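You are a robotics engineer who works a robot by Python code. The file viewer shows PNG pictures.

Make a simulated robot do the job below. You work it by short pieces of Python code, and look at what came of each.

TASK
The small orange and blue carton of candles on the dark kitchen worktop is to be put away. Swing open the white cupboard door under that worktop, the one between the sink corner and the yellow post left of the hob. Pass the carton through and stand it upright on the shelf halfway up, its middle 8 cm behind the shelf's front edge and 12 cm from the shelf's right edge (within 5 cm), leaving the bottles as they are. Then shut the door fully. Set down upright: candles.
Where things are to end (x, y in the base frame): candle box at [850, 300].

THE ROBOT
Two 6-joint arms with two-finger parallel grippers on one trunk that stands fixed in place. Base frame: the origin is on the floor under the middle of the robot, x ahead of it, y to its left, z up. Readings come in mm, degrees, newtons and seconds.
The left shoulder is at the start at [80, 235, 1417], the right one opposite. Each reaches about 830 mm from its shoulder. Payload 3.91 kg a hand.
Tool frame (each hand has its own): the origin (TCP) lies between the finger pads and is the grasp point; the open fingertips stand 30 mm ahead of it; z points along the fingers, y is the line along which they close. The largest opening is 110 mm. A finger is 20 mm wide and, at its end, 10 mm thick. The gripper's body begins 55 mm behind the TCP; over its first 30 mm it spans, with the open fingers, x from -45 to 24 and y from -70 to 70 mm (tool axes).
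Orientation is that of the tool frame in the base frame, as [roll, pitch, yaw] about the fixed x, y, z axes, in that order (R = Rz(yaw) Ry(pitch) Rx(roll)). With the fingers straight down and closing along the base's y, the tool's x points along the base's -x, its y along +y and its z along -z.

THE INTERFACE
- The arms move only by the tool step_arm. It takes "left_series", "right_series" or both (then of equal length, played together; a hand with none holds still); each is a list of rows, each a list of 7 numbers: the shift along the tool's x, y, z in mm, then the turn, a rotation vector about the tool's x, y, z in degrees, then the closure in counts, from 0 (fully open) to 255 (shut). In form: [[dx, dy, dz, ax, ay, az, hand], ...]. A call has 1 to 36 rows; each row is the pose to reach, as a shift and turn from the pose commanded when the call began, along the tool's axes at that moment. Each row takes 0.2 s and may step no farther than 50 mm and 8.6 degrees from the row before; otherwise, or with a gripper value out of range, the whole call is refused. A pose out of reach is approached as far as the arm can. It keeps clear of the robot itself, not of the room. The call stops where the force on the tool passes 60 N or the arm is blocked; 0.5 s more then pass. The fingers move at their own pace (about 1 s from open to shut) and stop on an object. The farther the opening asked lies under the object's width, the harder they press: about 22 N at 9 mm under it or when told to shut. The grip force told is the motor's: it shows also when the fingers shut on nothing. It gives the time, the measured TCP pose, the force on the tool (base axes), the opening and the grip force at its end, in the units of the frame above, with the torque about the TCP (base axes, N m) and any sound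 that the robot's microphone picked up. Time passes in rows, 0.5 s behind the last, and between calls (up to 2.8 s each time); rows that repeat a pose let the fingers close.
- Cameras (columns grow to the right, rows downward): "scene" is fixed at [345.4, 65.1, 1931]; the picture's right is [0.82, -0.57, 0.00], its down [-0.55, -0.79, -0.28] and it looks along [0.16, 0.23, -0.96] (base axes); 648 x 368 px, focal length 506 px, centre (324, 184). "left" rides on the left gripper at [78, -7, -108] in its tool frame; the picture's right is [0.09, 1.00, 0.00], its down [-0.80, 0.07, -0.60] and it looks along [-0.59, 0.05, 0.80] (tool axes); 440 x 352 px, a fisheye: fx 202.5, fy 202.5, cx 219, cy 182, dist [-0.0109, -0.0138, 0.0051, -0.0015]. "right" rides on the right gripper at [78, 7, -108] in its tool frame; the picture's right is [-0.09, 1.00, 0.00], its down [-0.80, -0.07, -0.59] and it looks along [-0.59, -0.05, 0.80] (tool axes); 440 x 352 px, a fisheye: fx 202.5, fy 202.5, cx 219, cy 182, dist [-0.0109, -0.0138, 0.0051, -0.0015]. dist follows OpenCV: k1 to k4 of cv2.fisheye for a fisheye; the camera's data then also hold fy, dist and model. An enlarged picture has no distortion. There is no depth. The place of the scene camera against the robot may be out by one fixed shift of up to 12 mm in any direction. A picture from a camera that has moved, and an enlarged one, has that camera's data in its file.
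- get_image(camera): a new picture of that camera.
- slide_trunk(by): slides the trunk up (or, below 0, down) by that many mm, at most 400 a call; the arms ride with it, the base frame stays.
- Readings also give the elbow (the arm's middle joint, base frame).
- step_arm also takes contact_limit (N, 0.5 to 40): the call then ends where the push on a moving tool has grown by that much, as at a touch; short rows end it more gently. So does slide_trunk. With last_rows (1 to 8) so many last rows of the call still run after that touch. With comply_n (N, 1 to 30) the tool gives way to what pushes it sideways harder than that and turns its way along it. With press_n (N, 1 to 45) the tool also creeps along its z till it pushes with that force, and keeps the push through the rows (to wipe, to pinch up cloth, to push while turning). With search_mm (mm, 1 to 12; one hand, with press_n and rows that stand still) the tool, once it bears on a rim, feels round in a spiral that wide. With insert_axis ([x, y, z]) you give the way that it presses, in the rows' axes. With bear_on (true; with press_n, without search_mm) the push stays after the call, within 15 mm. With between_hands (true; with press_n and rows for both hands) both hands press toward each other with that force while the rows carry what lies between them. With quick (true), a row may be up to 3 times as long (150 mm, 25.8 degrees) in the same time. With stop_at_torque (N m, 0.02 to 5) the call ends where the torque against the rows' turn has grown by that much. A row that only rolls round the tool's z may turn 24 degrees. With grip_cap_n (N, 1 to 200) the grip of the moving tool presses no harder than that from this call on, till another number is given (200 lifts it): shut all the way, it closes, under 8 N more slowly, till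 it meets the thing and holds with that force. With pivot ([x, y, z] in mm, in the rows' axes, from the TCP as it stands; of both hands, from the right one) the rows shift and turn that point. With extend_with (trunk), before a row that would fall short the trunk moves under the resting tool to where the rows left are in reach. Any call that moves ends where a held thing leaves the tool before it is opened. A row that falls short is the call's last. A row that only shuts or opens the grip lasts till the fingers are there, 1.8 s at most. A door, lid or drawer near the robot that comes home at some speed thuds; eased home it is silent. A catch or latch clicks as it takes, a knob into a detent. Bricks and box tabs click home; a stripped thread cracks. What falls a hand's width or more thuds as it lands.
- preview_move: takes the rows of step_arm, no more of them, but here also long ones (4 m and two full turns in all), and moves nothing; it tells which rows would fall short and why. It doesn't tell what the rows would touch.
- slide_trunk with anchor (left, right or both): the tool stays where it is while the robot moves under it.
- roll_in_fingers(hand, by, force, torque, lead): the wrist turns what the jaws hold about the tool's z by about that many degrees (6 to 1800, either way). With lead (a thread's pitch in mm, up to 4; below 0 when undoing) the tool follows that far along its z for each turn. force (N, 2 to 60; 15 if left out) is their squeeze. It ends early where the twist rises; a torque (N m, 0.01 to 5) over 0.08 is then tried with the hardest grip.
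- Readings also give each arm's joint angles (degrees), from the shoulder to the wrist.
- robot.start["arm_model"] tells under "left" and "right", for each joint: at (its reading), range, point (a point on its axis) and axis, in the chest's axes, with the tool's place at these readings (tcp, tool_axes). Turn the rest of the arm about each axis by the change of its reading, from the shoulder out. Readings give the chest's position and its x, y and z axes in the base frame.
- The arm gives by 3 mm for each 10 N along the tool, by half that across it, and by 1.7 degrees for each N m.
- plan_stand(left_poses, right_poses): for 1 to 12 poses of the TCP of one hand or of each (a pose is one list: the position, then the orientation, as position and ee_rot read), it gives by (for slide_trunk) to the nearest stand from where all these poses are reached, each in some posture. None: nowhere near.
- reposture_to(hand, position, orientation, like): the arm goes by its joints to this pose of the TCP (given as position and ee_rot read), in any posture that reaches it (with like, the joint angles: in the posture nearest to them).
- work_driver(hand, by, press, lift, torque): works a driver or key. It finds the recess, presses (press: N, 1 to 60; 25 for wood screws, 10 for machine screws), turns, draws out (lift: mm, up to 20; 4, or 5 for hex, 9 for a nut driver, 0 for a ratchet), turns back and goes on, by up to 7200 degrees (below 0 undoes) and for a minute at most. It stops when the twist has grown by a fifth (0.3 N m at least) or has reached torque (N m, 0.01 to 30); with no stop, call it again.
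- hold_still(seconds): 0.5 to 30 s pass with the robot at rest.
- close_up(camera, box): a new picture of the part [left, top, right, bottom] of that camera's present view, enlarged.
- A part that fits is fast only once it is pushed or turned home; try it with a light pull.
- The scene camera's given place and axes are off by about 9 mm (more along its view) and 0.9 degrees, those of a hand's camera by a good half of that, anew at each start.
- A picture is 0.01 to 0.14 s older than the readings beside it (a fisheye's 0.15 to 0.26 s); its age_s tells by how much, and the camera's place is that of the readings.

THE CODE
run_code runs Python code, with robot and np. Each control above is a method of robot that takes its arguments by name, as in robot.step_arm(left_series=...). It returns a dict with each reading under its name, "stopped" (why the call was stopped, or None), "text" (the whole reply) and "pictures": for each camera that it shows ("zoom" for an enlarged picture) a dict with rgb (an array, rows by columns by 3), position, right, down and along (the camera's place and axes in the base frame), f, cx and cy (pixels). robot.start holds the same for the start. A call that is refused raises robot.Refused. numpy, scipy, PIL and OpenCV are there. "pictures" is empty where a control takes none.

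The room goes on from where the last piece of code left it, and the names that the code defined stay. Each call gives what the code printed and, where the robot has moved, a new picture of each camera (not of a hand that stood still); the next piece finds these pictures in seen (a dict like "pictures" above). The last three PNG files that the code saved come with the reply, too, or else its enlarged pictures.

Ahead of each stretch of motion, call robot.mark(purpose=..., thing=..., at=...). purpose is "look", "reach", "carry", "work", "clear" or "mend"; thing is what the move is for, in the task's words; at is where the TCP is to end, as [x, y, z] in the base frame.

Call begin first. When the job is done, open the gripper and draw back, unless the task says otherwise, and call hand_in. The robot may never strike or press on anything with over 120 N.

Request:
begin()

```text
The code runs in /workdir/runs/start0.
clock: 0.0
left_position: [366.2, 466.7, 1217.8]
left_ee_rot: [-179.9, 0.0, 179.9]
left_contact_force: [0.1, 1.1, 0.7]
left_torque: [0.01, 0.02, -0.02]
left_width: 110.0
left_gripper_force: 0.0
left_joint angles: [-2.1, 91.0, 0.0, 119.2, 89.8, -87.7, 28.6]
left_elbow: [97.0, 585.6, 1421.6]
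right_position: [596.3, 61.6, 1174.1]
right_ee_rot: [180.0, 0.0, 179.9]
right_contact_force: [1.2, 0.2, -0.5]
right_torque: [-0.02, 0.01, -0.02]
right_width: 109.9
right_gripper_force: 0.1
right_joint angles: [60.8, -20.5, 0.0, 58.4, -4.2, -116.1, 28.1]
right_elbow: [355.8, -72.6, 1257.0]
trunk travel left (down, up): [-912.0, 28.0]
chest position: [4.9, 4.1, 1416.1]
chest axes: [[1.0, 0.0, -0.0037], [0.0, 1.0, -0.0029], [0.0037, 0.0029, 1.0]]
at 0 s; pictures: scene, right, left
```

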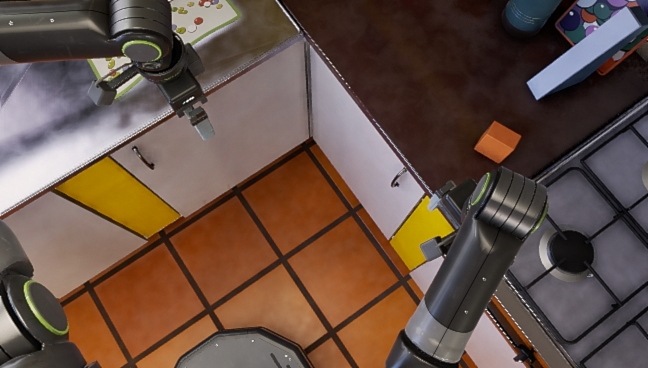

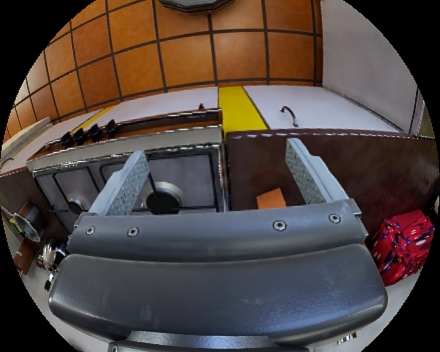

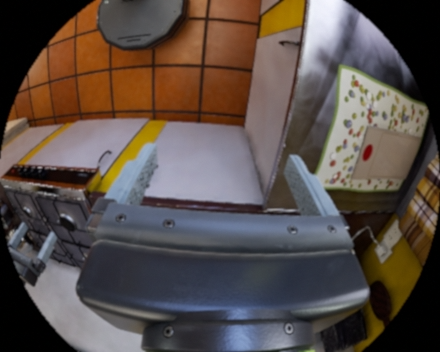

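```python
import json
s=robot.start
for k,v in s.items():
    if k not in('pictures','text'): print(k, v)
for c,p in s['pictures'].items():
    print(c,{k:(v if k!='rgb' else v.shape) for k,v in p.items()})
from PIL import Image
Image.fromarray(s['pictures']['scene']['rgb']).resize((1944,1104),Image.LANCZOS).save('scene0.png')
```

```text
stopped None
clock 0.0
left_position [366.2, 466.7, 1217.8]
left_ee_rot [-179.9, 0.0, 179.9]
left_contact_force [0.1, 1.1, 0.7]
left_torque [0.01, 0.02, -0.02]
left_width 110.0
left_gripper_force 0.0
left_joint angles [-2.1, 91.0, 0.0, 119.2, 89.8, -87.7, 28.6]
left_elbow [97.0, 585.6, 1421.6]
right_position [596.3, 61.6, 1174.1]
right_ee_rot [180.0, 0.0, 179.9]
right_contact_force [1.2, 0.2, -0.5]
right_torque [-0.02, 0.01, -0.02]
right_width 109.9
right_gripper_force 0.1
right_joint angles [60.8, -20.5, 0.0, 58.4, -4.2, -116.1, 28.1]
right_elbow [355.8, -72.6, 1257.0]
trunk travel left (down, up) [-912.0, 28.0]
chest position [4.9, 4.1, 1416.1]
chest axes [[1.0, 0.0, -0.0037], [0.0, 1.0, -0.0029], [0.0037, 0.0029, 1.0]]
arm_model {'left': {'at': [-2.08, 91.03, 0.0, 119.18, 89.75, -87.66, 28.61], 'range': [[-66.0, 170.0], [-23.0, 147.0], [0.0, 0.0], [2.0, 144.0], [-164.0, 164.0], [-115.0, 115.0], [-172.0, 172.0]], 'point': [[74.7, 160.9, 0.9], [74.1, 230.9, 1.1], [73.2, 335.9, 3.3], [91.1, 581.0, 7.9], [182.1, 554.1, 4.4], [354.9, 459.5, -3.0], [355.3, 459.8, -58.0]], 'axis': [[0.0009, -0.9682, -0.2502], [0.9995, 0.0091, -0.0314], [0.0, 0.0, 0.0], [-0.0315, 0.0207, -0.9993], [-0.8767, 0.4795, 0.0376], [-0.4801, -0.8772, -0.0073], [-0.0064, -0.0048, 1.0]], 'slides': [False, False, False, False, False, False, False], 'tcp': [356.2, 460.4, -193.0], 'tool_axes': [[-1.0, 0.0015, -0.0064], [0.0015, 1.0, 0.0048], [0.0064, 0.0048, -1.0]]}, 'right':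 {'at': [60.8, -20.46, 0.0, 58.37, -4.21, -116.06, 28.12], 'range': [[-66.0, 170.0], [-23.0, 147.0], [0.0, 0.0], [2.0, 144.0], [-164.0, 164.0], [-115.0, 115.0], [-172.0, 172.0]], 'point': [[74.7, -169.1, 0.0], [89.8, -236.9, 8.4], [165.3, -189.1, -46.7], [351.1, -73.3, -158.5], [431.5, -28.8, -134.9], [587.3, 54.1, -46.8], [587.6, 54.4, -101.8]], 'axis': [[-0.0009, -0.9696, 0.2446], [-0.4847, -0.2135, -0.8482], [0.0, 0.0, 0.0], [0.4982, -0.8644, -0.0671], [0.7897, 0.4205, 0.4467], [0.4706, -0.8823, -0.0014], [0.0067, 0.0052, -1.0]], 'slides': [False, False, False, False, False, False, False], 'tcp': [588.5, 55.1, -236.8], 'tool_axes': [[-1.0, 0.0009, -0.0067], [0.0009, 1.0, 0.0052], [0.0067, 0.0052, -1.0]]}}
scene {'position': array([ 345.4,   65.1, 1931. ]), 'right': array([ 0.8197, -0.5728,  0.    ]), 'down': array([-0.5499, -0.787 , -0.2796]), 'along': array([ 0.1601,  0.2292, -0.9601]), 'f': 505.5, 'cx': 324.0, 'cy': 184.0, 'age_s': 0.036, 'rgb': (368, 648, 3)}
right {'position': array([ 519.2,   68.5, 1282.2]), 'right': array([ 9.060e-02,  9.958e-01, -6.000e-04]), 'down': array([ 0.8021, -0.0726,  0.5928]), 'along': array([ 0.5903, -0.0541, -0.8053]), 'f': 202.5, 'cx': 219.0, 'cy': 182.0, 'fy': 202.5, 'dist': array([-0.0109, -0.0138,  0.0051, -0.0015]), 'model': 'fisheye', 'age_s': 0.196, 'rgb': (352, 440, 3)}
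left {'position': array([ 286.4,  460.6, 1325.4]), 'right': array([-0.0863,  0.9963, -0.0017]), 'down': array([0.8021, 0.0705, 0.593 ]), 'along': array([ 0.591 ,  0.0498, -0.8052]), 'f': 202.5, 'cx': 219.0, 'cy': 182.0, 'fy': 202.5, 'dist': array([-0.0109, -0.0138,  0.0051, -0.0015]), 'model': 'fisheye', 'age_s': 0.178, 'rgb': (352, 440, 3)}
at 0 s; pictures: scene0.png
```

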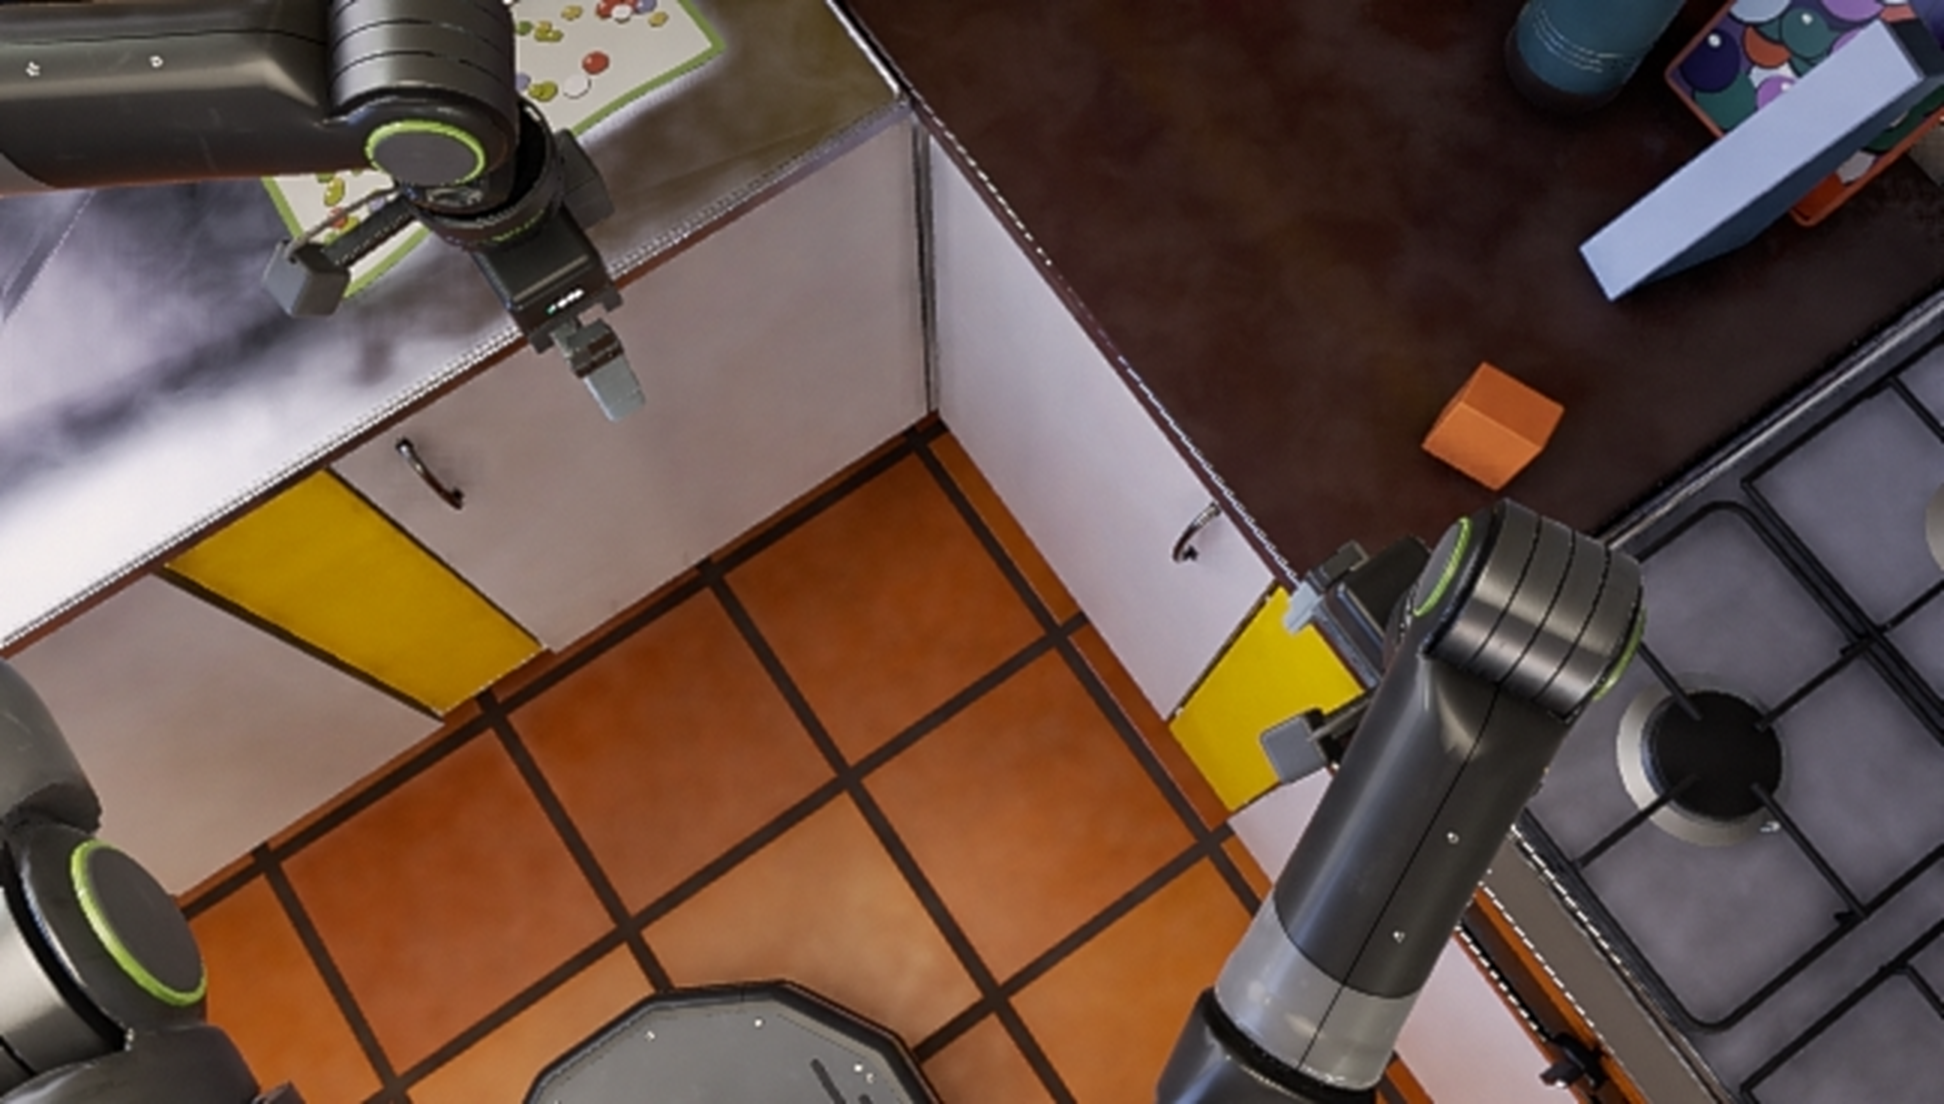

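```python
import cv2
from scipy.spatial.transform import Rotation as Rot
Z={}
def zoom(cam,box,name):
    r=robot.close_up(camera=cam,box=box)
    p=r['pictures']['zoom']; Z[name]=p
    Image.fromarray(p['rgb']).save(name+'.png')
    print(name,{k:(v if k!='rgb' else v.shape) for k,v in p.items()})
    return p
zoom('scene',[370,145,450,215],'s_handle')
zoom('right',[255,85,325,145],'r_handle')
zoom('left',[120,105,200,175],'l_handle')
```

```text
s_handle {'position': array([ 345.4,   65.1, 1931. ]), 'right': array([ 0.8197, -0.5728,  0.    ]), 'down': array([-0.5499, -0.787 , -0.2796]), 'along': array([ 0.1601,  0.2292, -0.9601]), 'f': 2657.7, 'cx': -128.1, 'cy': 205.0, 'age_s': 0.036, 'rgb': (368, 648, 3)}
r_handle {'position': array([ 519.2,   68.5, 1282.2]), 'right': array([ 9.060e-02,  9.958e-01, -6.000e-04]), 'down': array([ 0.8021, -0.0726,  0.5928]), 'along': array([ 0.5903, -0.0541, -0.8053]), 'f': 957.9, 'cx': -174.5, 'cy': 590.4, 'age_s': 0.196, 'rgb': (440, 440, 3)}
l_handle {'position': array([ 286.4,  460.6, 1325.4]), 'right': array([-0.0863,  0.9963, -0.0017]), 'down': array([0.8021, 0.0705, 0.593 ]), 'along': array([ 0.591 ,  0.0498, -0.8052]), 'f': 929.8, 'cx': 527.2, 'cy': 441.1, 'age_s': 0.178, 'rgb': (440, 440, 3)}
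at 0 s; pictures: s_handle.png, r_handle.png, l_handle.png
```

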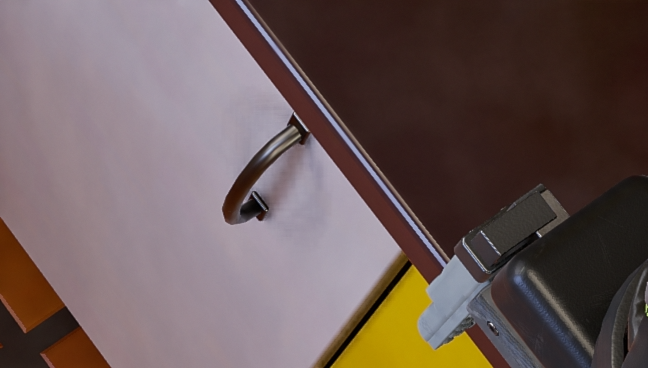

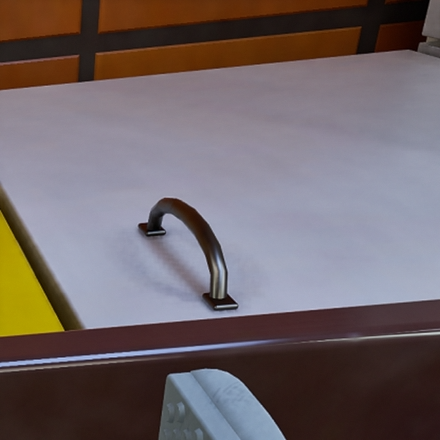

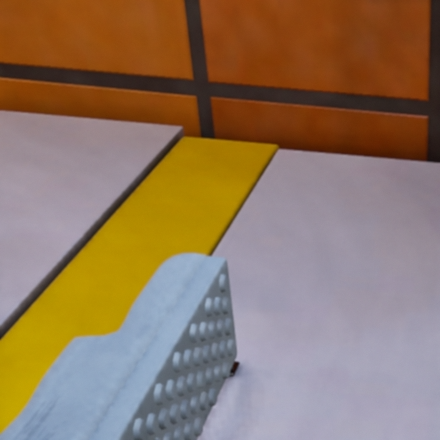

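```python
def ray(p,u,v):
    f=p['f']; fy=p.get('fy',f)
    if p.get('model')=='fisheye':
        K=np.array([[f,0,p['cx']],[0,fy,p['cy']],[0,0,1.]])
        x,y=cv2.fisheye.undistortPoints(np.array([[[u,v]]],float),K,np.array(p['dist'],float))[0,0]
    else:
        x=(u-p['cx'])/f; y=(v-p['cy'])/fy
    d=np.array(p['right'])*x+np.array(p['down'])*y+np.array(p['along'])
    return np.array(p['position'],float), d/np.linalg.norm(d)
def proj(p,X):
    d=np.array(X,float)-np.array(p['position'])
    c=np.array([d@np.array(p['right']),d@np.array(p['down']),d@np.array(p['along'])])
    f=p['f']; fy=p.get('fy',f)
    if p.get('model')=='fisheye':
        r=np.hypot(c[0],c[1]); th=np.arctan2(r,c[2]); k=p['dist']
        td=th*(1+k[0]*th**2+k[1]*th**4+k[2]*th**6+k[3]*th**8)
        return np.array([p['cx']+f*td*c[0]/r,p['cy']+fy*td*c[1]/r])
    return np.array([p['cx']+f*c[0]/c[2],p['cy']+fy*c[1]/c[2]])
def tri(*rs):
    A=np.zeros((3,3));b=np.zeros(3)
    for o,d in rs:
        M=np.eye(3)-np.outer(d,d);A+=M;b+=M@o
    X=np.linalg.solve(A,b)
    return X.round(1),[round(float(np.linalg.norm(np.cross(X-o,d))),1) for o,d in rs]
def onplane(r,ax,val):
    o,d=r; return (o+d*(val-o[ax])/d[ax]).round(1)
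np.set_printoptions(suppress=True,precision=3,linewidth=160)
print('top foot',tri(ray(Z['s_handle'],299,129),ray(Z['r_handle'],220,301)))
print('low foot',tri(ray(Z['s_handle'],259,206),ray(Z['r_handle'],152,229)))
S0=robot.start['pictures']
print('door bottom right',tri(ray(S0['scene'],1169/3,720/3),ray(Z['l_handle'],279,149),ray(S0['right'],241,86)))
zoom('scene',[460,105,535,180],'s_box')
zoom('right',[240,165,310,225],'r_box')
zoom('scene',[270,20,350,160],'s_hinge')
```

```text
top foot (array([712.1, 256.3, 792.2]), [1.2, 1.2])
low foot (array([714. , 258.1, 658.1]), [1.6, 1.6])
door bottom right (array([711.3, 179.1, 157.3]), [7.3, 1.9, 8.7])
s_box {'position': array([ 345.4,   65.1, 1931. ]), 'right': array([ 0.82 , -0.573,  0.   ]), 'down': array([-0.55 , -0.787, -0.28 ]), 'along': array([ 0.16 ,  0.229, -0.96 ]), 'f': 2480.5, 'cx': -527.3, 'cy': 387.6, 'age_s': 0.036, 'rgb': (368, 648, 3)}
r_box {'position': array([ 519.2,   68.5, 1282.2]), 'right': array([ 0.091,  0.996, -0.001]), 'down': array([ 0.802, -0.073,  0.593]), 'along': array([ 0.59 , -0.054, -0.805]), 'f': 1134.4, 'cx': -118.8, 'cy': 139.1, 'age_s': 0.196, 'rgb': (440, 440, 3)}
s_hinge {'position': array([ 345.4,   65.1, 1931. ]), 'right': array([ 0.82 , -0.573,  0.   ]), 'down': array([-0.55 , -0.787, -0.28 ]), 'along': array([ 0.16 ,  0.229, -0.96 ]), 'f': 1328.8, 'cx': 360.8, 'cy': 431.1, 'age_s': 0.036, 'rgb': (368, 648, 3)}
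at 0 s; pictures: s_box.png, r_box.png, s_hinge.png
```

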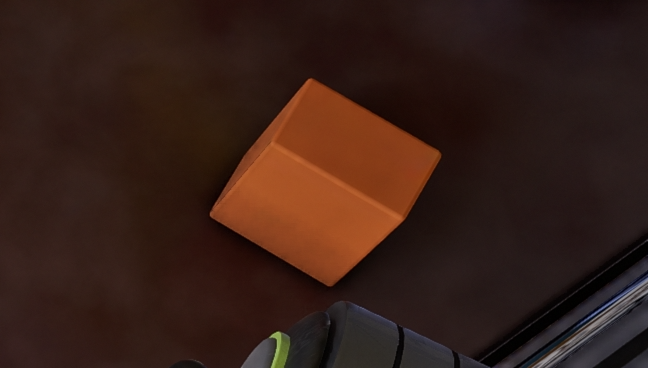

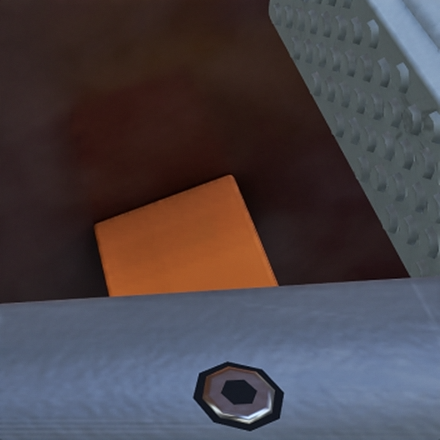

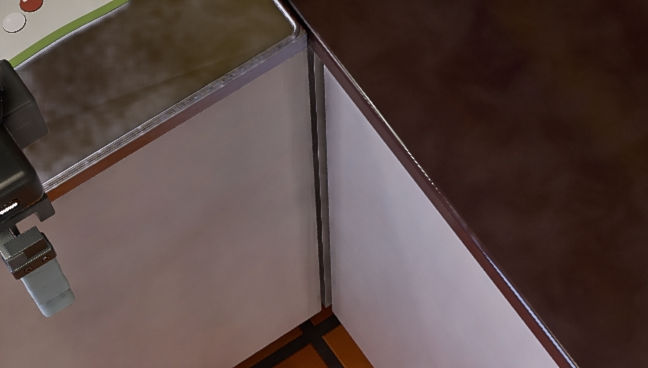

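```python
a=tri(ray(Z['s_box'],210,215),ray(Z['r_box'],232,174)); b=tri(ray(Z['s_box'],331,287),ray(Z['r_box'],94,225))
print(a,b)
zoom('scene',[490,0,648,115],'s_other')
zoom('right',[330,170,440,320],'r_other')
zoom('right',[0,170,110,300],'r_other2')
```

```text
(array([827.8, 189.2, 904.4]), [0.0, 0.0]) (array([848.8, 132.2, 906.6]), [0.9, 0.9])
s_other {'position': array([ 345.4,   65.1, 1931. ]), 'right': array([ 0.82 , -0.573,  0.   ]), 'down': array([-0.55 , -0.787, -0.28 ]), 'along': array([ 0.16 ,  0.229, -0.96 ]), 'f': 1617.7, 'cx': -388.8, 'cy': 588.8, 'age_s': 0.036, 'rgb': (368, 648, 3)}
r_other {'position': array([ 519.2,   68.5, 1282.2]), 'right': array([ 0.091,  0.996, -0.001]), 'down': array([ 0.802, -0.073,  0.593]), 'along': array([ 0.59 , -0.054, -0.805]), 'f': 102.6, 'cx': 219.8, 'cy': 219.8, 'age_s': 0.196, 'rgb': (440, 440, 3)}
r_other2 {'position': array([ 519.2,   68.5, 1282.2]), 'right': array([ 0.091,  0.996, -0.001]), 'down': array([ 0.802, -0.073,  0.593]), 'along': array([ 0.59 , -0.054, -0.805]), 'f': 195.0, 'cx': 418.0, 'cy': 21.6, 'age_s': 0.196, 'rgb': (440, 440, 3)}
at 0 s; pictures: s_other.png, r_other.png, r_other2.png
```

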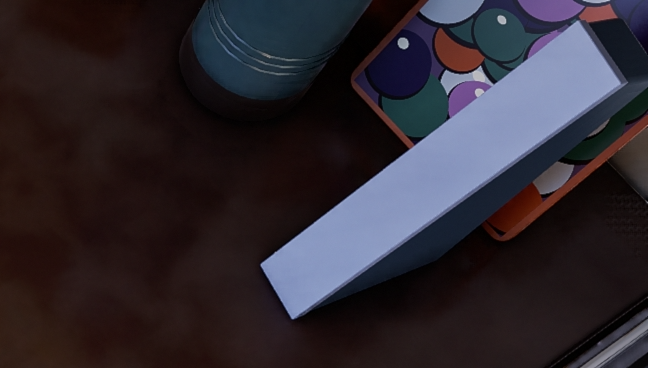

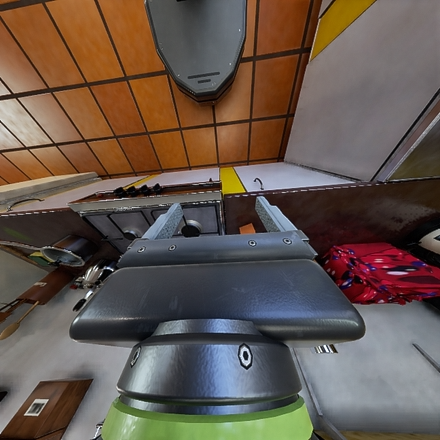

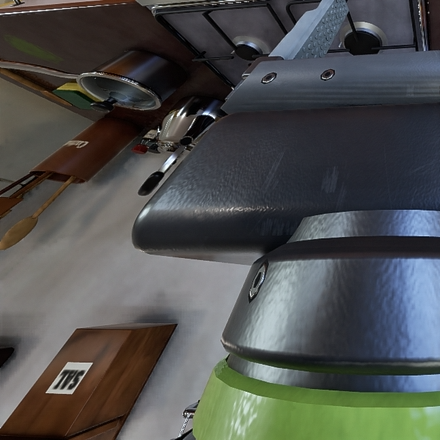

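```python
from scipy.optimize import least_squares
def boxpts(q):
    cx,cy,z0,yaw,w,d,h=q
    ex=np.array([np.cos(yaw),np.sin(yaw),0]);ey=np.array([-np.sin(yaw),np.cos(yaw),0])
    P={}
    for nx,sx in(('f',-1),('b',1)):
        for ny,sy in(('l',1),('r',-1)):
            for nz,sz in(('0',0),('1',1)):
                P[nx+ny+nz]=np.array([cx,cy,z0+sz*h])+ex*sx*d/2+ey*sy*w/2
    return P
obs=[('s_box','fl0',209,215),('s_box','fr0',331,288),('s_box','fl1',272,143),('s_box','fr1',403,220),('s_box','bl1',309,77),('s_box','br1',442,153),('r_box','fl0',232,174),('r_box','fr0',94,225)]
def res(q):
    P=boxpts(q);return np.concatenate([proj(Z[n],P[k])-[u,v] for n,k,u,v in obs])
r=least_squares(res,[850,170,905,0.35,60,35,80]);print(r.x,np.degrees(r.x[3]),r.fun)
BOX=r.x
sc=S0['scene']
for n,(u,v) in dict(door_tr=(1280/3,583/3),door_br=(1169/3,720/3)).items(): print(n,onplane(ray(sc,u,v),0,714))
print('door tl',onplane(ray(Z['s_hinge'],325,66),0,714),'bl',onplane(ray(Z['s_hinge'],331,308),0,714))
print('door right edge', onplane(ray(Z['s_handle'],404,254),0,714),onplane(ray(Z['s_handle'],314,367),0,714),onplane(ray(Z['r_handle'],82,328),0,714),onplane(ray(Z['r_handle'],0,182),0,714))
print('door bl r', onplane(ray(Z['r_handle'],412,49),0,714))
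print('worktop edge',onplane(ray(Z['s_handle'],245,0),2,905),onplane(ray(Z['s_handle'],445,262),2,905),onplane(ray(Z['s_hinge'],310,30),2,905),onplane(ray(Z['r_handle'],0,368),2,905),onplane(ray(Z['r_handle'],440,333),2,905))
print('sink edge',onplane(ray(Z['s_hinge'],300,35),2,905),onplane(ray(Z['s_hinge'],50,190),2,905),onplane(ray(sc,0,215),2,905))
for uv in [(545/3,650/3),(930/3,415/3),(440/3,718/3)]: print('sink door bottom', onplane(ray(sc,*uv),2,150))
print(tri(ray(sc,405/3,445/3),ray(S0['left'],300,43)),tri(ray(sc,457/3,497/3),ray(S0['left'],281,44)))
for uv in [(780/3,982/3),(660/3,990/3),(900/3,1040/3),(540/3,1070/3)]: print('base',onplane(ray(sc,*uv),2,300))
```

```text
[853.722 166.899 906.02    0.38   60.664  34.233  86.227] 21.750651685596576 [ 0.506  1.123  1.295  0.089 -1.9   -0.385  0.647 -0.131  0.766  0.396  0.618  0.431  0.045  0.29   2.342 -1.093]
door_tr [714.  178.2 802.1]
door_br [714.  186.3 154.8]
door tl [714.  652.7 804.9] bl [714.  667.7 143.7]
door right edge [714.  182.5 798.2] [714.  185.6 561.2] [714.  183.2 804.7] [714.  184.9 503.9]
door bl r [714.  672.5 127.4]
worktop edge [692.6 294.1 905. ] [690.6 159.4 905. ] [690.7 637.6 905. ] [687.4 126.2 905. ] [688.4 304.7 905. ]
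sink edge [680.7 638.5 905. ] [422.3 636.  905. ] [-73.5 640.5 905. ]
sink door bottom [152.  683.5 150. ]
sink door bottom [701.8 667.4 150. ]
sink door bottom [  8.1 683.5 150. ]
(array([221.1, 647.8, 832.2]), [1.4, 1.4]) (array([228. , 619.1, 767.2]), [3.1, 3.1])
base [189.1 188.4 300. ]
base [ 83.1 252.7 300. ]
base [258.8  70.  300. ]
base [-58.2 256.  300. ]
at 0 s; pictures: none, as the robot has not moved
```

```python
AM=robot.start['arm_model']
CH0=np.array(robot.start['chest position']); CHR=np.array(robot.start['chest axes']).T
def fk(hand,q,dz=0,full=False):
    m=AM[hand]; R=np.eye(3); t=np.zeros(3); pts=[]
    for i in range(7):
        a=np.array(m['axis'][i]); p=np.array(m['point'][i])
        pts.append(R@p+t)
        if np.linalg.norm(a)<.5: continue
        Ri=Rot.from_rotvec(a/np.linalg.norm(a)*np.radians(q[i]-m['at'][i])).as_matrix()
        t=R@(p-Ri@p)+t; R=R@Ri
    tcp=R@np.array(m['tcp'])+t; T=R@np.array(m['tool_axes']).T
    o=CH0+[0,0,dz]
    if full: return CHR@tcp+o,CHR@T,[CHR@p+o for p in pts]
    return CHR@tcp+o,CHR@T
IDX=[0,1,3,4,5,6]
def ik(hand,P,R,dz,q0):
    m=AM[hand]; lo=np.array([m['range'][i][0] for i in IDX]);hi=np.array([m['range'][i][1] for i in IDX])
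    def f(x):
        q=np.zeros(7);q[IDX]=x;p,T=fk(hand,q,dz)
        return np.r_[p-P,200*Rot.from_matrix(T@R.T).as_rotvec()]
    r=least_squares(f,np.clip(np.array(q0,float)[IDX],lo+.01,hi-.01),bounds=(lo,hi),max_nfev=60)
    q=np.zeros(7);q[IDX]=r.x
    return q,np.linalg.norm(r.fun)
def ikall(hand,P,R,dz):
    out=[]
    for j5 in(-120,-40,40,120):
      for j6 in(-60,60):
        for j7 in(-100,100):
            q,e=ik(hand,np.array(P,float),R,dz,[30,10,0,70,j5,j6,j7])
            if e<1 and not any(np.abs(q-o).max()<3 for o in out): out.append(q)
    return out
def ori(yaw,pitch,up=True):
    y,p=np.radians([yaw,pitch])
    z=np.array([np.cos(y)*np.cos(p),np.sin(y)*np.cos(p),-np.sin(p)])
    x=np.array([np.cos(y)*np.sin(p),np.sin(y)*np.sin(p),np.cos(p)])
    if not up: x=-x
    return np.c_[x,np.cross(z,x),z]
def rpy(R): return Rot.from_matrix(R).as_euler('xyz',degrees=True)
def mat(e): return Rot.from_euler('xyz',e,degrees=True).as_matrix()
print(fk('left',robot.start['left_joint angles'],0,True))
for up in(True,False):
  print('camera up',up)
  for n,P,y,p,dz in[('handle',[670,257,730],-15,30,-280),('open',[320,530,730],-25,30,-280),('carton',[854,167,960],22,20,-330),('shelf',[850,300,560],5,20,-650)]:
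    for q in ikall('left',P,ori(y,p,up),dz):
        pts=fk('left',q,dz,True)[2]
        print(n,q.round(0),'elbow',pts[3].round(0),'wrist',pts[5].round(0))
zoom('left',[215,105,305,215],'l_hinge');zoom('right',[310,70,440,150],'r_hinge')
```

```text
(array([ 360.051,  463.691, 1220.233]), array([[-1.   ,  0.002,  0.001],
       [ 0.002,  1.   ,  0.001],
       [-0.001,  0.001, -1.   ]]), [array([  79.603,  165.003, 1416.257]), array([  78.998,  235.003, 1416.256]), array([  78.096,  340.01 , 1418.101]), array([  95.988,  585.128, 1421.789]), array([ 186.968,  558.193, 1418.014]), array([ 359.714,  463.525, 1410.241]), array([ 359.836,  463.613, 1355.239])])
camera up True
handle [  19.   12.    0.   75. -148.   37.  -22.] elbow [220. 304. 821.] wrist [511. 300. 825.]
handle [ 19.  12.   0.  75.  32. -37. 158.] elbow [220. 304. 821.] wrist [511. 299. 825.]
open [ -35.   60.    0.   87.  -27.   32. -109.] elbow [-53. 531. 998.] wrist [171. 600. 825.]
open [-35.  60.   0.  87. 153. -32.  71.] elbow [-53. 531. 997.] wrist [171. 599. 825.]
carton [  67.   -0.    0.   42.  -39.  -52. -131.] elbow [415. 175. 963.] wrist [ 688.  100. 1025.]
carton [ 67.  -0.   0.  42. 141.  52.  49.] elbow [415. 175. 963.] wrist [ 688.  100. 1025.]
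shelf [  53.   16.    0.   49.    3.  -32. -167.] elbow [384. 290. 585.] wrist [672. 284. 625.]
camera up False
handle [  19.   12.    0.   75. -148.   37.  157.] elbow [220. 304. 821.] wrist [511. 300. 825.]
handle [ 19.  12.   0.  75.  32. -37. -23.] elbow [220. 304. 821.] wrist [511. 300. 825.]
open [-35.  60.   0.  87. -27.  32.  71.] elbow [-53. 531. 997.] wrist [171. 600. 825.]
open [ -35.   60.    0.   87.  153.  -32. -109.] elbow [-53. 531. 997.] wrist [171. 600. 825.]
carton [ 67.  -0.   0.  42. -39. -52.  49.] elbow [415. 175. 963.] wrist [ 688.  100. 1025.]
carton [  67.   -0.    0.   42.  141.   52. -131.] elbow [415. 175. 963.] wrist [ 688.  100. 1025.]
shelf [ 53.  16.   0.  49.   3. -32.  13.] elbow [384. 290. 585.] wrist [672. 284. 625.]
l_hinge {'position': array([ 286.4,  460.6, 1325.4]), 'right': array([-0.086,  0.996, -0.002]), 'down': array([0.802, 0.07 , 0.593]), 'along': array([ 0.591,  0.05 , -0.805]), 'f': 725.7, 'cx': 52.9, 'cy': 312.0, 'age_s': 0.178, 'rgb': (440, 440, 3)}
r_hinge {'position': array([ 519.2,   68.5, 1282.2]), 'right': array([ 0.091,  0.996, -0.001]), 'down': array([ 0.802, -0.073,  0.593]), 'along': array([ 0.59 , -0.054, -0.805]), 'f': 223.1, 'cx': -38.5, 'cy': 478.2, 'age_s': 0.196, 'rgb': (440, 440, 3)}
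at 0 s; pictures: l_hinge.png, r_hinge.png
```

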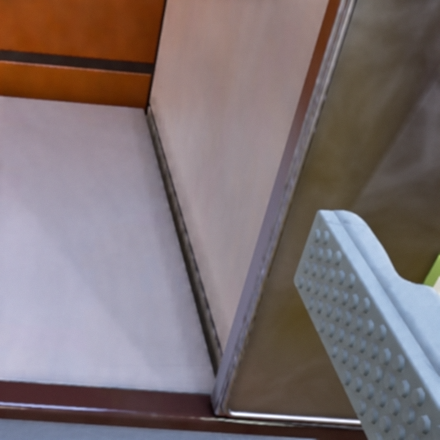

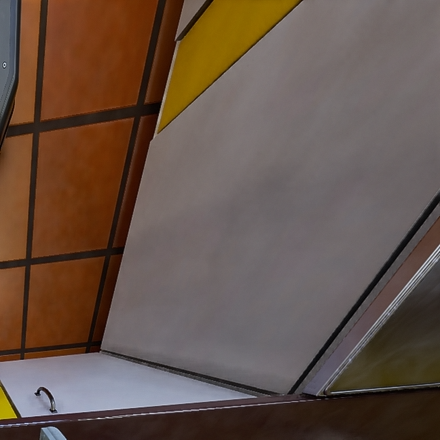

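```python
L=Z['l_hinge'];Rr=Z['r_hinge'];Sh=Z['s_hinge']
print('bl',tri(ray(L,145,108),ray(Rr,100,352),ray(Sh,331,308)))
print('bl lr',tri(ray(L,145,108),ray(Z['r_handle'],412,49)))
for uv in[(145,108),(175,245),(214,385)]: print(onplane(ray(L,*uv),0,713))
for uv in[(100,352),(256,397)]: print(onplane(ray(Rr,*uv),0,713))
print('door br left cam',onplane(ray(Z['l_handle'],279,149),0,713))
print('wt edge',[onplane(ray(L,*uv),2,905) for uv in[(0,405),(200,417),(222,415),(352,0)]])
# handle shape
for uv in[(218,292),(218,268),(208,242),(192,218),(176,206),(164,205),(156,214),(154,226)]: print(uv,onplane(ray(Z['r_handle'],*uv),1,257))
for uv in[(294,134),(270,153),(250,177),(235,199),(231,213),(238,217),(252,208)]: print(uv,onplane(ray(Z['s_handle'],*uv),1,256))
zoom('left',[255,15,325,75],'l_sinkh');zoom('scene',[110,125,180,190],'s_sinkh')
```

```text
bl (array([701.8, 646. , 194.8]), [4.3, 1.4, 4.4])
bl lr (array([704.9, 645.3, 178.9]), [0.4, 0.4])
[713.  648.8 155.8]
[713.  639.7 595. ]
[713.  642.4 837.7]
[713.  676.7 135.4]
[713.  665.2 808.4]
door br left cam [713.  179.8 157.7]
wt edge [array([690.1, 452.6, 905. ]), array([689.2, 613.6, 905. ]), array([685.4, 630.7, 905. ]), array([369.9, 631.1, 905. ])]
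(218, 292) [708.2 257.  786.5]
(218, 268) [697.3 257.  781.5]
(208, 242) [689.8 257.  761.9]
(192, 218) [685.4 257.  732.3]
(176, 206) [686.7 257.  702.7]
(164, 205) [691.9 257.  680.4]
(156, 214) [700.8 257.  666.7]
(154, 226) [708.4 257.  665.3]
(294, 134) [711.  256.  789.1]
(270, 153) [698.4 256.  783.4]
(250, 177) [691.1 256.  759.7]
(235, 199) [687.1 256.  731.7]
(231, 213) [689.3 256.  703.4]
(238, 217) [697.3 256.  680.3]
(252, 208) [706.2 256.  678.6]
l_sinkh {'position': array([ 286.4,  460.6, 1325.4]), 'right': array([-0.086,  0.996, -0.002]), 'down': array([0.802, 0.07 , 0.593]), 'along': array([ 0.591,  0.05 , -0.805]), 'f': 616.1, 'cx': -97.6, 'cy': 806.0, 'age_s': 0.178, 'rgb': (440, 440, 3)}
s_sinkh {'position': array([ 345.4,   65.1, 1931. ]), 'right': array([ 0.82 , -0.573,  0.   ]), 'down': array([-0.55 , -0.787, -0.28 ]), 'along': array([ 0.16 ,  0.229, -0.96 ]), 'f': 2862.1, 'cx': 1337.4, 'cy': 334.0, 'age_s': 0.036, 'rgb': (368, 648, 3)}
at 0 s; pictures: l_sinkh.png, s_sinkh.png
```

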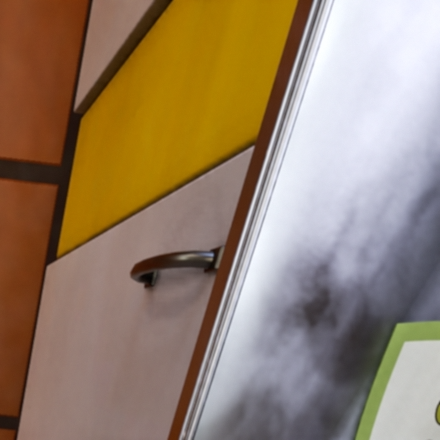

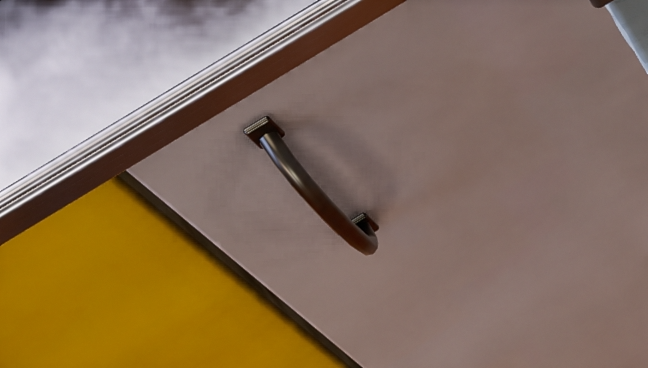

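```python
zoom('scene',[70,10,240,150],'s_grip');zoom('left',[0,200,90,310],'l_rgrip')
print(tri(ray(Z['l_sinkh'],213,260),ray(Z['s_sinkh'],264,131)),tri(ray(Z['l_sinkh'],152,279),ray(Z['s_sinkh'],364,224)))
def Rz(a): return Rot.from_euler('z',a,degrees=True).as_matrix()
def doorpose(th,H,B,yaw,p,off=16):
    b=np.r_[H,0]+Rz(-th)@(np.array(B,float)-np.r_[H,0]); R=ori(yaw,p,False)
    return b-off*R[:,2],R
for dz in(-330,-420):
  for p in(35,45):
    q=[19,12,0,75,32,-37,-23];print('dz',dz,'p',p)
    for th in range(0,61,15):
        P,R=doorpose(th,[713,643],[687,257,730],-th*.5,p)
        q,e=ik('left',P-[6,3,-2],R,dz,q);pts=fk('left',q,dz,True)[2]
        print(th,q.round(0),round(e,1),'elb',pts[3].round(0),'wr',pts[5].round(0))
for p in (25,30,35):
  for n,P,y,dzs in[('carton',[848,164,970],22,(-300,-350,-400)),('shelf',[844,299,565],5,(-600,-650,-700))]:
    for dz in dzs:
        q,e=ik('left',np.array(P)-[6,3,-2],ori(y,p,False),dz,[60,0,0,50,-20,-50,30]);print(n,p,dz,q.round(0),round(e,1))
```

```text
s_grip {'position': array([ 345.4,   65.1, 1931. ]), 'right': array([ 0.82 , -0.573,  0.   ]), 'down': array([-0.55 , -0.787, -0.28 ]), 'along': array([ 0.16 ,  0.229, -0.96 ]), 'f': 1328.8, 'cx': 768.2, 'cy': 457.4, 'age_s': 0.036, 'rgb': (368, 648, 3)}
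l_rgrip {'position': array([ 286.4,  460.6, 1325.4]), 'right': array([-0.086,  0.996, -0.002]), 'down': array([0.802, 0.07 , 0.593]), 'along': array([ 0.591,  0.05 , -0.805]), 'f': 215.7, 'cx': 462.4, 'cy': -22.7, 'age_s': 0.178, 'rgb': (440, 440, 3)}
(array([227.1, 627.7, 871.8]), [3.7, 3.7]) (array([225.2, 637.5, 734.6]), [2.7, 2.7])
dz -330 p 35
0 [ 22.   8.   0.  88.   4. -55.   6.] 0.0 elb [233. 277. 772.] wr [512. 254. 850.]
15 [  7.  14.   0. 108.  17. -59.  -1.] 0.0 elb [142. 321. 752.] wr [415. 296. 850.]
30 [ -8.  31.   0. 118.  35. -51.  -3.] 0.0 elb [ 50. 413. 786.] wr [328. 362. 850.]
45 [-24.  54.   0. 117.  61. -29. -14.] 0.0 elb [-20. 513. 896.] wr [260. 450. 850.]
60 [-38.  72.   0. 105. 141. -20. -88.] 0.0 elb [ -29.  561. 1010.] wr [214. 554. 850.]
dz -330 p 45
0 [ 26.   9.   0.  86.   6. -67.   6.] 0.0 elb [261. 281. 787.] wr [535. 254. 878.]
15 [ 12.  15.   0. 107.  17. -73.   0.] 0.0 elb [174. 324. 760.] wr [438. 293. 878.]
30 [ -3.  31.   0. 119.  34. -67.  -0.] 0.0 elb [ 81. 416. 786.] wr [351. 356. 878.]
45 [-20.  56.   0. 120.  55. -43.  -5.] 0.0 elb [  3. 522. 899.] wr [281. 441. 878.]
60 [-37.  77.   0. 109. 110. -21. -53.] 0.0 elb [ -11.  571. 1033.] wr [234. 542. 878.]
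dz -420 p 35
0 [ 27.  11.   0.  99.   6. -70.   8.] 0.0 elb [265. 291. 701.] wr [512. 254. 850.]
15 [ 13.  20.   0. 118.  19. -74.   7.] 0.0 elb [184. 351. 682.] wr [415. 296. 850.]
30 [ -3.  43.   0. 129.  37. -61.  13.] 0.0 elb [ 84. 473. 739.] wr [328. 362. 850.]
45 [-30.  80.   0. 128.  43. -19.  27.] 0.0 elb [ 17. 577. 948.] wr [260. 450. 850.]
60 [-61. 107.   0. 110.  60.  33.  14.] 23.5 elb [  89.  574. 1082.] wr [220. 559. 823.]
dz -420 p 45
0 [ 33.  13.   0.  95.   8. -82.   9.] 0.0 elb [294. 294. 721.] wr [535. 254. 878.]
15 [ 19.  21.   0. 116.  21. -88.   7.] 0.0 elb [219. 352. 695.] wr [438. 293. 878.]
30 [  4.  43.   0. 128.  41. -77.  14.] 0.0 elb [122. 472. 741.] wr [351. 356. 878.]
45 [-24.  82.   0. 129.  56. -32.  21.] 0.0 elb [ 38. 581. 954.] wr [281. 441. 878.]
60 [-45. 100.   0. 111. 164. -12. -89.] 40.5 elb [  64.  580. 1056.] wr [265. 543. 850.]
carton 25 -300 [ 65.  -1.   0.  45. -34. -57.  45.] 0.0
carton 25 -350 [ 69.   0.   0.  47. -31. -62.  41.] 0.0
carton 25 -400 [ 73.   1.   0.  48. -28. -66.  39.] 0.0
shelf 25 -600 [ 51.  15.   0.  48.   3. -34.  12.] 0.0
shelf 25 -650 [ 52.  16.   0.  54.   5. -42.  12.] 0.0
shelf 25 -700 [ 55.  17.   0.  58.   6. -49.  12.] 0.0
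carton 30 -300 [ 68.  -0.   0.  43. -29. -60.  43.] 0.0
carton 30 -350 [ 72.   1.   0.  44. -26. -65.  40.] 0.0
carton 30 -400 [ 76.   2.   0.  44. -24. -69.  38.] 0.0
shelf 30 -600 [ 53.  15.   0.  46.   6. -40.  11.] 0.0
shelf 30 -650 [ 55.  16.   0.  52.   7. -47.  11.] 0.0
shelf 30 -700 [ 58.  18.   0.  56.   8. -54.  10.] 0.0
carton 35 -300 [ 71.   1.   0.  39. -24. -63.  41.] 0.0
carton 35 -350 [ 75.   2.   0.  40. -22. -68.  39.] 0.0
carton 35 -400 [ 80.   3.   0.  39. -20. -71.  37.] 0.0
shelf 35 -600 [ 55.  15.   0.  44.   8. -45.   9.] 0.0
shelf 35 -650 [ 57.  17.   0.  49.   8. -52.   9.] 0.0
shelf 35 -700 [ 61.  18.   0.  52.   9. -58.   9.] 0.0
at 0 s; pictures: s_grip.png, l_rgrip.png
```

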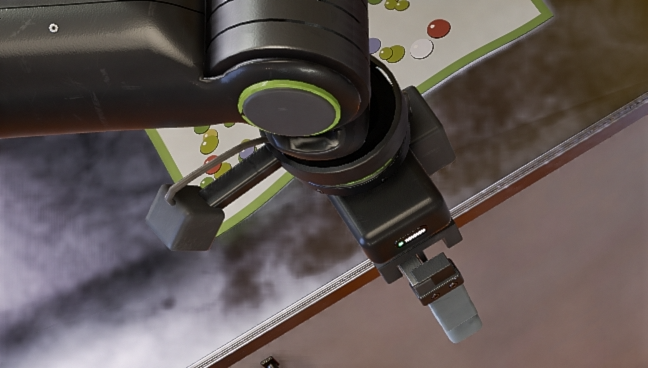

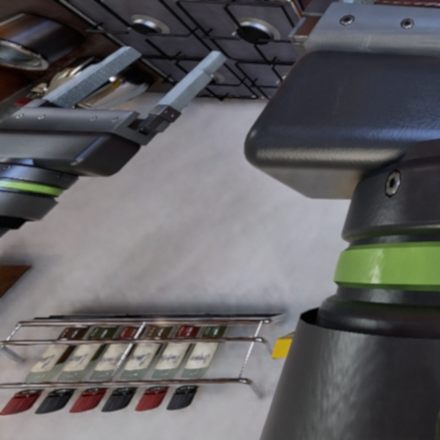

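```python
from scipy.interpolate import CubicSpline, PchipInterpolator
from scipy.spatial.transform import RotationSpline
ST=dict(robot.start)
def meas(h): return np.array(ST[h+'_position'],float),mat(ST[h+'_ee_rot'])
CMD={h:meas(h) for h in('left','right')}; GR={'left':0,'right':0}
def torows(h,poses):
    P0,R0=CMD[h]
    return [[*map(float,R0.T@(np.array(P)-P0)),*map(float,np.degrees(Rot.from_matrix(R0.T@R).as_rotvec())),float(g)] for P,R,g in poses]
def ease(n,a=.25):
    t=np.linspace(0,1,2001);v=np.clip(np.minimum(t,1-t)/a,0.05,1);s=np.cumsum(v);s=(s-s[0])/(s[-1]-s[0])
    return np.interp(np.arange(1,n+1)/n,t,s)
def path(h,wps,n=None,step=35):
    W=[(CMD[h][0],CMD[h][1],GR[h])]+[(np.array(P,float),R,g) for P,R,g in wps]
    d=[max(np.linalg.norm(b[0]-a[0]),5.8*np.degrees(Rot.from_matrix(a[1].T@b[1]).magnitude()),1) for a,b in zip(W,W[1:])]
    s=np.r_[0,np.cumsum(d)]
    if n is None: n=int(min(36,max(3,np.ceil(s[-1]/step/.75))))
    u=ease(n)*s[-1]
    Pp=PchipInterpolator(s,[w[0] for w in W])(u)
    rv=PchipInterpolator(s,[Rot.from_matrix(W[0][1].T@w[1]).as_rotvec() for w in W])(u)
    g=np.interp(u,s,[w[2] for w in W])
    return [(Pp[i],W[0][1]@Rot.from_rotvec(rv[i]).as_matrix(),g[i]) for i in range(n)]
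def show(r):
    ST.update({k:v for k,v in r.items() if k!='pictures'}); print(r['text'])
def go(left=None,right=None,**kw):
    a={}
    if left: a['left_series']=torows('left',left)
    if right: a['right_series']=torows('right',right)
    r=robot.step_arm(**a,**kw); show(r)
    for h,p in(('left',left),('right',right)):
        if p:
            GR[h]=p[-1][2]
            CMD[h]=(p[-1][0],p[-1][1]) if r['stopped'] is None and not any(k in kw for k in('comply_n','press_n')) else meas(h)
    return r
def prev(left=None,right=None):
    a={}
    if left: a['left_series']=torows('left',left)
    if right: a['right_series']=torows('right',right)
    print(robot.preview_move(**a)['text'])
def DZ(): return ST['chest position'][2]-CH0[2]
def sim(h,poses,dz=None,q=None,every=2):
    dz=DZ() if dz is None else dz; q=ST[h+'_joint angles'] if q is None else q
    for i,(P,R,g) in enumerate(poses):
        q,e=ik(h,np.array(P)-[5,2,-2],R,dz,q)
        if i%every==0 or i==len(poses)-1:
            pts=fk(h,q,dz,True)[2];print(i,np.round(P),q.round(0),round(e,1),'elb',pts[3].round(0),'wr',pts[5].round(0))
    return q
pl=path('left',[([595,257,1095],ori(0,48,False),130)],n=12)
pr=path('right',[([465,10,1190],ori(35,30,False),0)],n=16)
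pl=path('left',[([595,257,1095],ori(0,48,False),130)],n=16)
q=sim('left',pl,every=4);sim('right',pr,every=4);prev(pl,pr)
sim('left',[(*doorpose(th,[713,643],[687,257,735],-th*.46,48),255) for th in np.linspace(0,63,10)],dz=-300,q=q,every=1)
```

```text
0 [ 369.  464. 1216.] [ -1.  89.   0. 119.  88. -90.  29.] 0.0 elb [  98.  585. 1409.] wr [ 362.  463. 1408.]
4 [ 424.  414. 1187.] [  12.   63.    0.  121.   67. -104.   31.] 0.0 elb [ 149.  545. 1266.] wr [ 384.  412. 1376.]
8 [ 500.  344. 1146.] [  17.   35.    0.  119.   35. -106.   21.] 0.0 elb [ 198.  432. 1150.] wr [ 416.  342. 1321.]
12 [ 574.  277. 1107.] [ 18.  14.   0. 110.  11. -89.   9.] 0.0 elb [ 211.  315. 1100.] wr [ 451.  275. 1258.]
15 [ 595.  257. 1095.] [ 18.   9.   0. 106.   6. -82.   7.] 0.0 elb [ 212.  286. 1094.] wr [ 463.  255. 1238.]
0 [ 595.   61. 1174.] [  60.  -21.    0.   59.   -5. -115.   28.] 4.8 elb [ 353.  -68. 1254.] wr [ 590.   60. 1364.]
4 [ 563.   49. 1178.] [  48.  -23.    0.   82.   -9. -115.   12.] 24.1 elb [ 312.  -71. 1202.] wr [ 539.    9. 1366.]
8 [ 520.   31. 1183.] [  32.  -23.    0.  107.   -1. -110.   -8.] 53.3 elb [ 254.  -84. 1149.] wr [ 466.  -75. 1347.]
12 [ 477.   15. 1189.] [ 15. -23.   0. 124.  15. -97. -29.] 57.6 elb [ 174.  -95. 1108.] wr [ 387. -137. 1300.]
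15 [ 465.   10. 1190.] [  9. -23.   0. 127.  20. -92. -35.] 54.9 elb [ 147.  -96. 1101.] wr [ 367. -149. 1284.]
right hand would fall short: row 2, 3, 4, 5, 6, 7, 8, 9, 10, 11, 12, 13, 14, 15, 16 (row 2: the arm would meet the robot's body; short by 5.0 mm and 2.0 degrees; the last pose is in reach with the trunk moved by -700.0 mm; with extend_with the robot looks for a place from which the rows are in reach)
0 [676. 257. 747.] [ 27.   9.   0.  82.   6. -66.   6.] 0.0 elb [264. 279. 818.] wr [544. 255. 890.]
1 [629. 264. 747.] [ 20.  11.   0.  93.  10. -70.   2.] 0.0 elb [222. 292. 800.] wr [497. 269. 890.]
2 [584. 276. 747.] [ 13.  14.   0. 102.  15. -72.  -0.] 0.0 elb [181. 313. 789.] wr [452. 288. 890.]
3 [540. 294. 747.] [  6.  18.   0. 109.  21. -72.  -1.] 0.0 elb [139. 345. 788.] wr [409. 313. 890.]
4 [498. 317. 747.] [ -1.  26.   0. 114.  29. -69.  -2.] 0.0 elb [ 96. 387. 801.] wr [369. 343. 890.]
5 [460. 345. 747.] [ -8.  35.   0. 117.  38. -63.  -2.] 0.0 elb [ 54. 436. 830.] wr [333. 378. 890.]
6 [425. 377. 747.] [-15.  46.   0. 118.  47. -54.  -4.] 0.0 elb [ 18. 484. 877.] wr [300. 417. 890.]
7 [395. 413. 747.] [-22.  56.   0. 116.  59. -42. -10.] 0.0 elb [ -8. 524. 936.] wr [272. 460. 890.]
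8 [369. 453. 747.] [-30.  66.   0. 111.  77. -31. -24.] 0.0 elb [-18. 550. 995.] wr [249. 507. 890.]
9 [348. 496. 747.] [-35.  73.   0. 104. 105. -26. -51.] 0.0 elb [ -18.  564. 1039.] wr [232. 556. 890.]
at 0 s; pictures: scene
```

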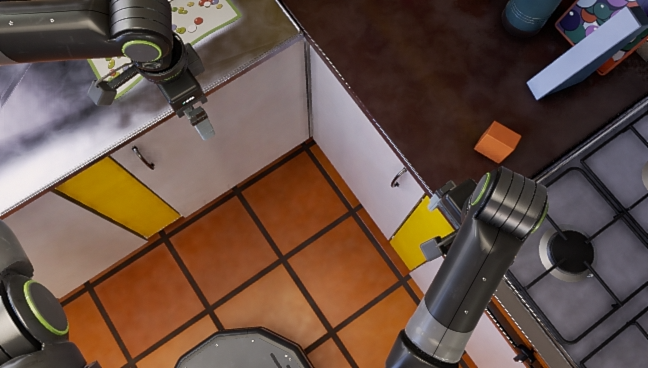

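```python
for P,y,p in[([500,-60,1150],20,40),([500,-80,1150],25,35),([520,-50,1150],20,40)]:
    pr=path('right',[(P,ori(y,p,False),0)],n=16)
    sim('right',pr,every=4);prev(pl,pr)
```

```text
0 [ 595.   60. 1174.] [  60.  -21.    0.   58.   -5. -115.   28.] 4.8 elb [ 353.  -68. 1254.] wr [ 590.   59. 1364.]
4 [ 572.   31. 1168.] [  47.  -23.    0.   81.  -14. -115.   14.] 12.8 elb [ 310.  -71. 1200.] wr [ 541.   10. 1356.]
8 [ 540.   -9. 1160.] [  32.  -23.    0.  104.  -13. -108.   -4.] 31.7 elb [ 252.  -85. 1147.] wr [ 475.  -69. 1333.]
12 [ 509.  -49. 1152.] [ 15. -23.   0. 121.  -4. -94. -21.] 30.7 elb [ 174.  -95. 1108.] wr [ 398. -131. 1290.]
15 [ 500.  -60. 1150.] [  9. -23.   0. 124.   0. -89. -26.] 26.7 elb [ 148.  -96. 1101.] wr [ 376. -144. 1275.]
right hand would fall short: row 2, 3, 4, 5, 6, 7, 8, 9, 10, 11, 12, 13, 14, 15, 16 (row 2: the arm would meet the robot's body; short by 4.0 mm and 1.0 degrees; no clear posture reaches the last pose from here; it does with the tool turned by [6.0, 25.0, 16.0] degrees about the base axes; with extend_with the robot looks for a place from which the rows are in reach)
0 [ 595.   60. 1174.] [  60.  -21.    0.   59.   -5. -115.   28.] 4.8 elb [ 353.  -69. 1254.] wr [ 590.   59. 1363.]
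4 [ 572.   26. 1168.] [  46.  -23.    0.   83.  -14. -115.   12.] 11.3 elb [ 306.  -72. 1195.] wr [ 536.    3. 1356.]
8 [ 540.  -21. 1160.] [  29.  -23.    0.  108.  -11. -106.   -8.] 24.0 elb [ 239.  -87. 1138.] wr [ 460.  -82. 1326.]
12 [ 509.  -67. 1152.] [ 10. -23.   0. 124.  -0. -89. -26.] 12.5 elb [ 152.  -96. 1102.] wr [ 379. -142. 1277.]
15 [ 500.  -80. 1150.] [  5. -23.   0. 127.   4. -83. -32.] 5.2 elb [ 124.  -98. 1097.] wr [ 357. -154. 1261.]
right hand would fall short: row 2, 3, 4, 5, 6, 7, 8, 9, 10, 11, 12, 13, 14, 15, 16 (row 2: the arm would meet the robot's body; short by 5.0 mm and 1.0 degrees; the last pose is in reach with the trunk moved by -750.0 mm; with extend_with the robot looks for a place from which the rows are in reach)
0 [ 595.   60. 1174.] [  60.  -21.    0.   58.   -5. -115.   28.] 4.6 elb [ 353.  -69. 1255.] wr [ 591.   59. 1364.]
4 [ 577.   34. 1168.] [  48.  -23.    0.   80.  -14. -115.   14.] 10.8 elb [ 313.  -70. 1203.] wr [ 544.   14. 1357.]
8 [ 552.   -4. 1160.] [  33.  -23.    0.  101.  -13. -107.   -3.] 29.0 elb [ 258.  -83. 1152.] wr [ 484.  -59. 1333.]
12 [ 527.  -40. 1152.] [ 17. -23.   0. 117.  -5. -92. -19.] 28.9 elb [ 187.  -93. 1113.] wr [ 416. -119. 1290.]
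15 [ 520.  -50. 1150.] [ 12. -23.   0. 120.  -1. -87. -24.] 25.4 elb [ 163.  -95. 1105.] wr [ 396. -132. 1275.]
right hand would fall short: row 3, 4, 5, 6, 7, 8, 9, 10, 11, 12, 13, 14, 15, 16 (row 3: the arm would meet the robot's body; short by 10.0 mm and 3.0 degrees; no clear posture reaches the last pose from here; it does with the tool turned by [6.0, 25.0, 16.0] degrees about the base axes; with extend_with the robot looks for a place from which the rows are in reach)
at 0 s; pictures: scene
```

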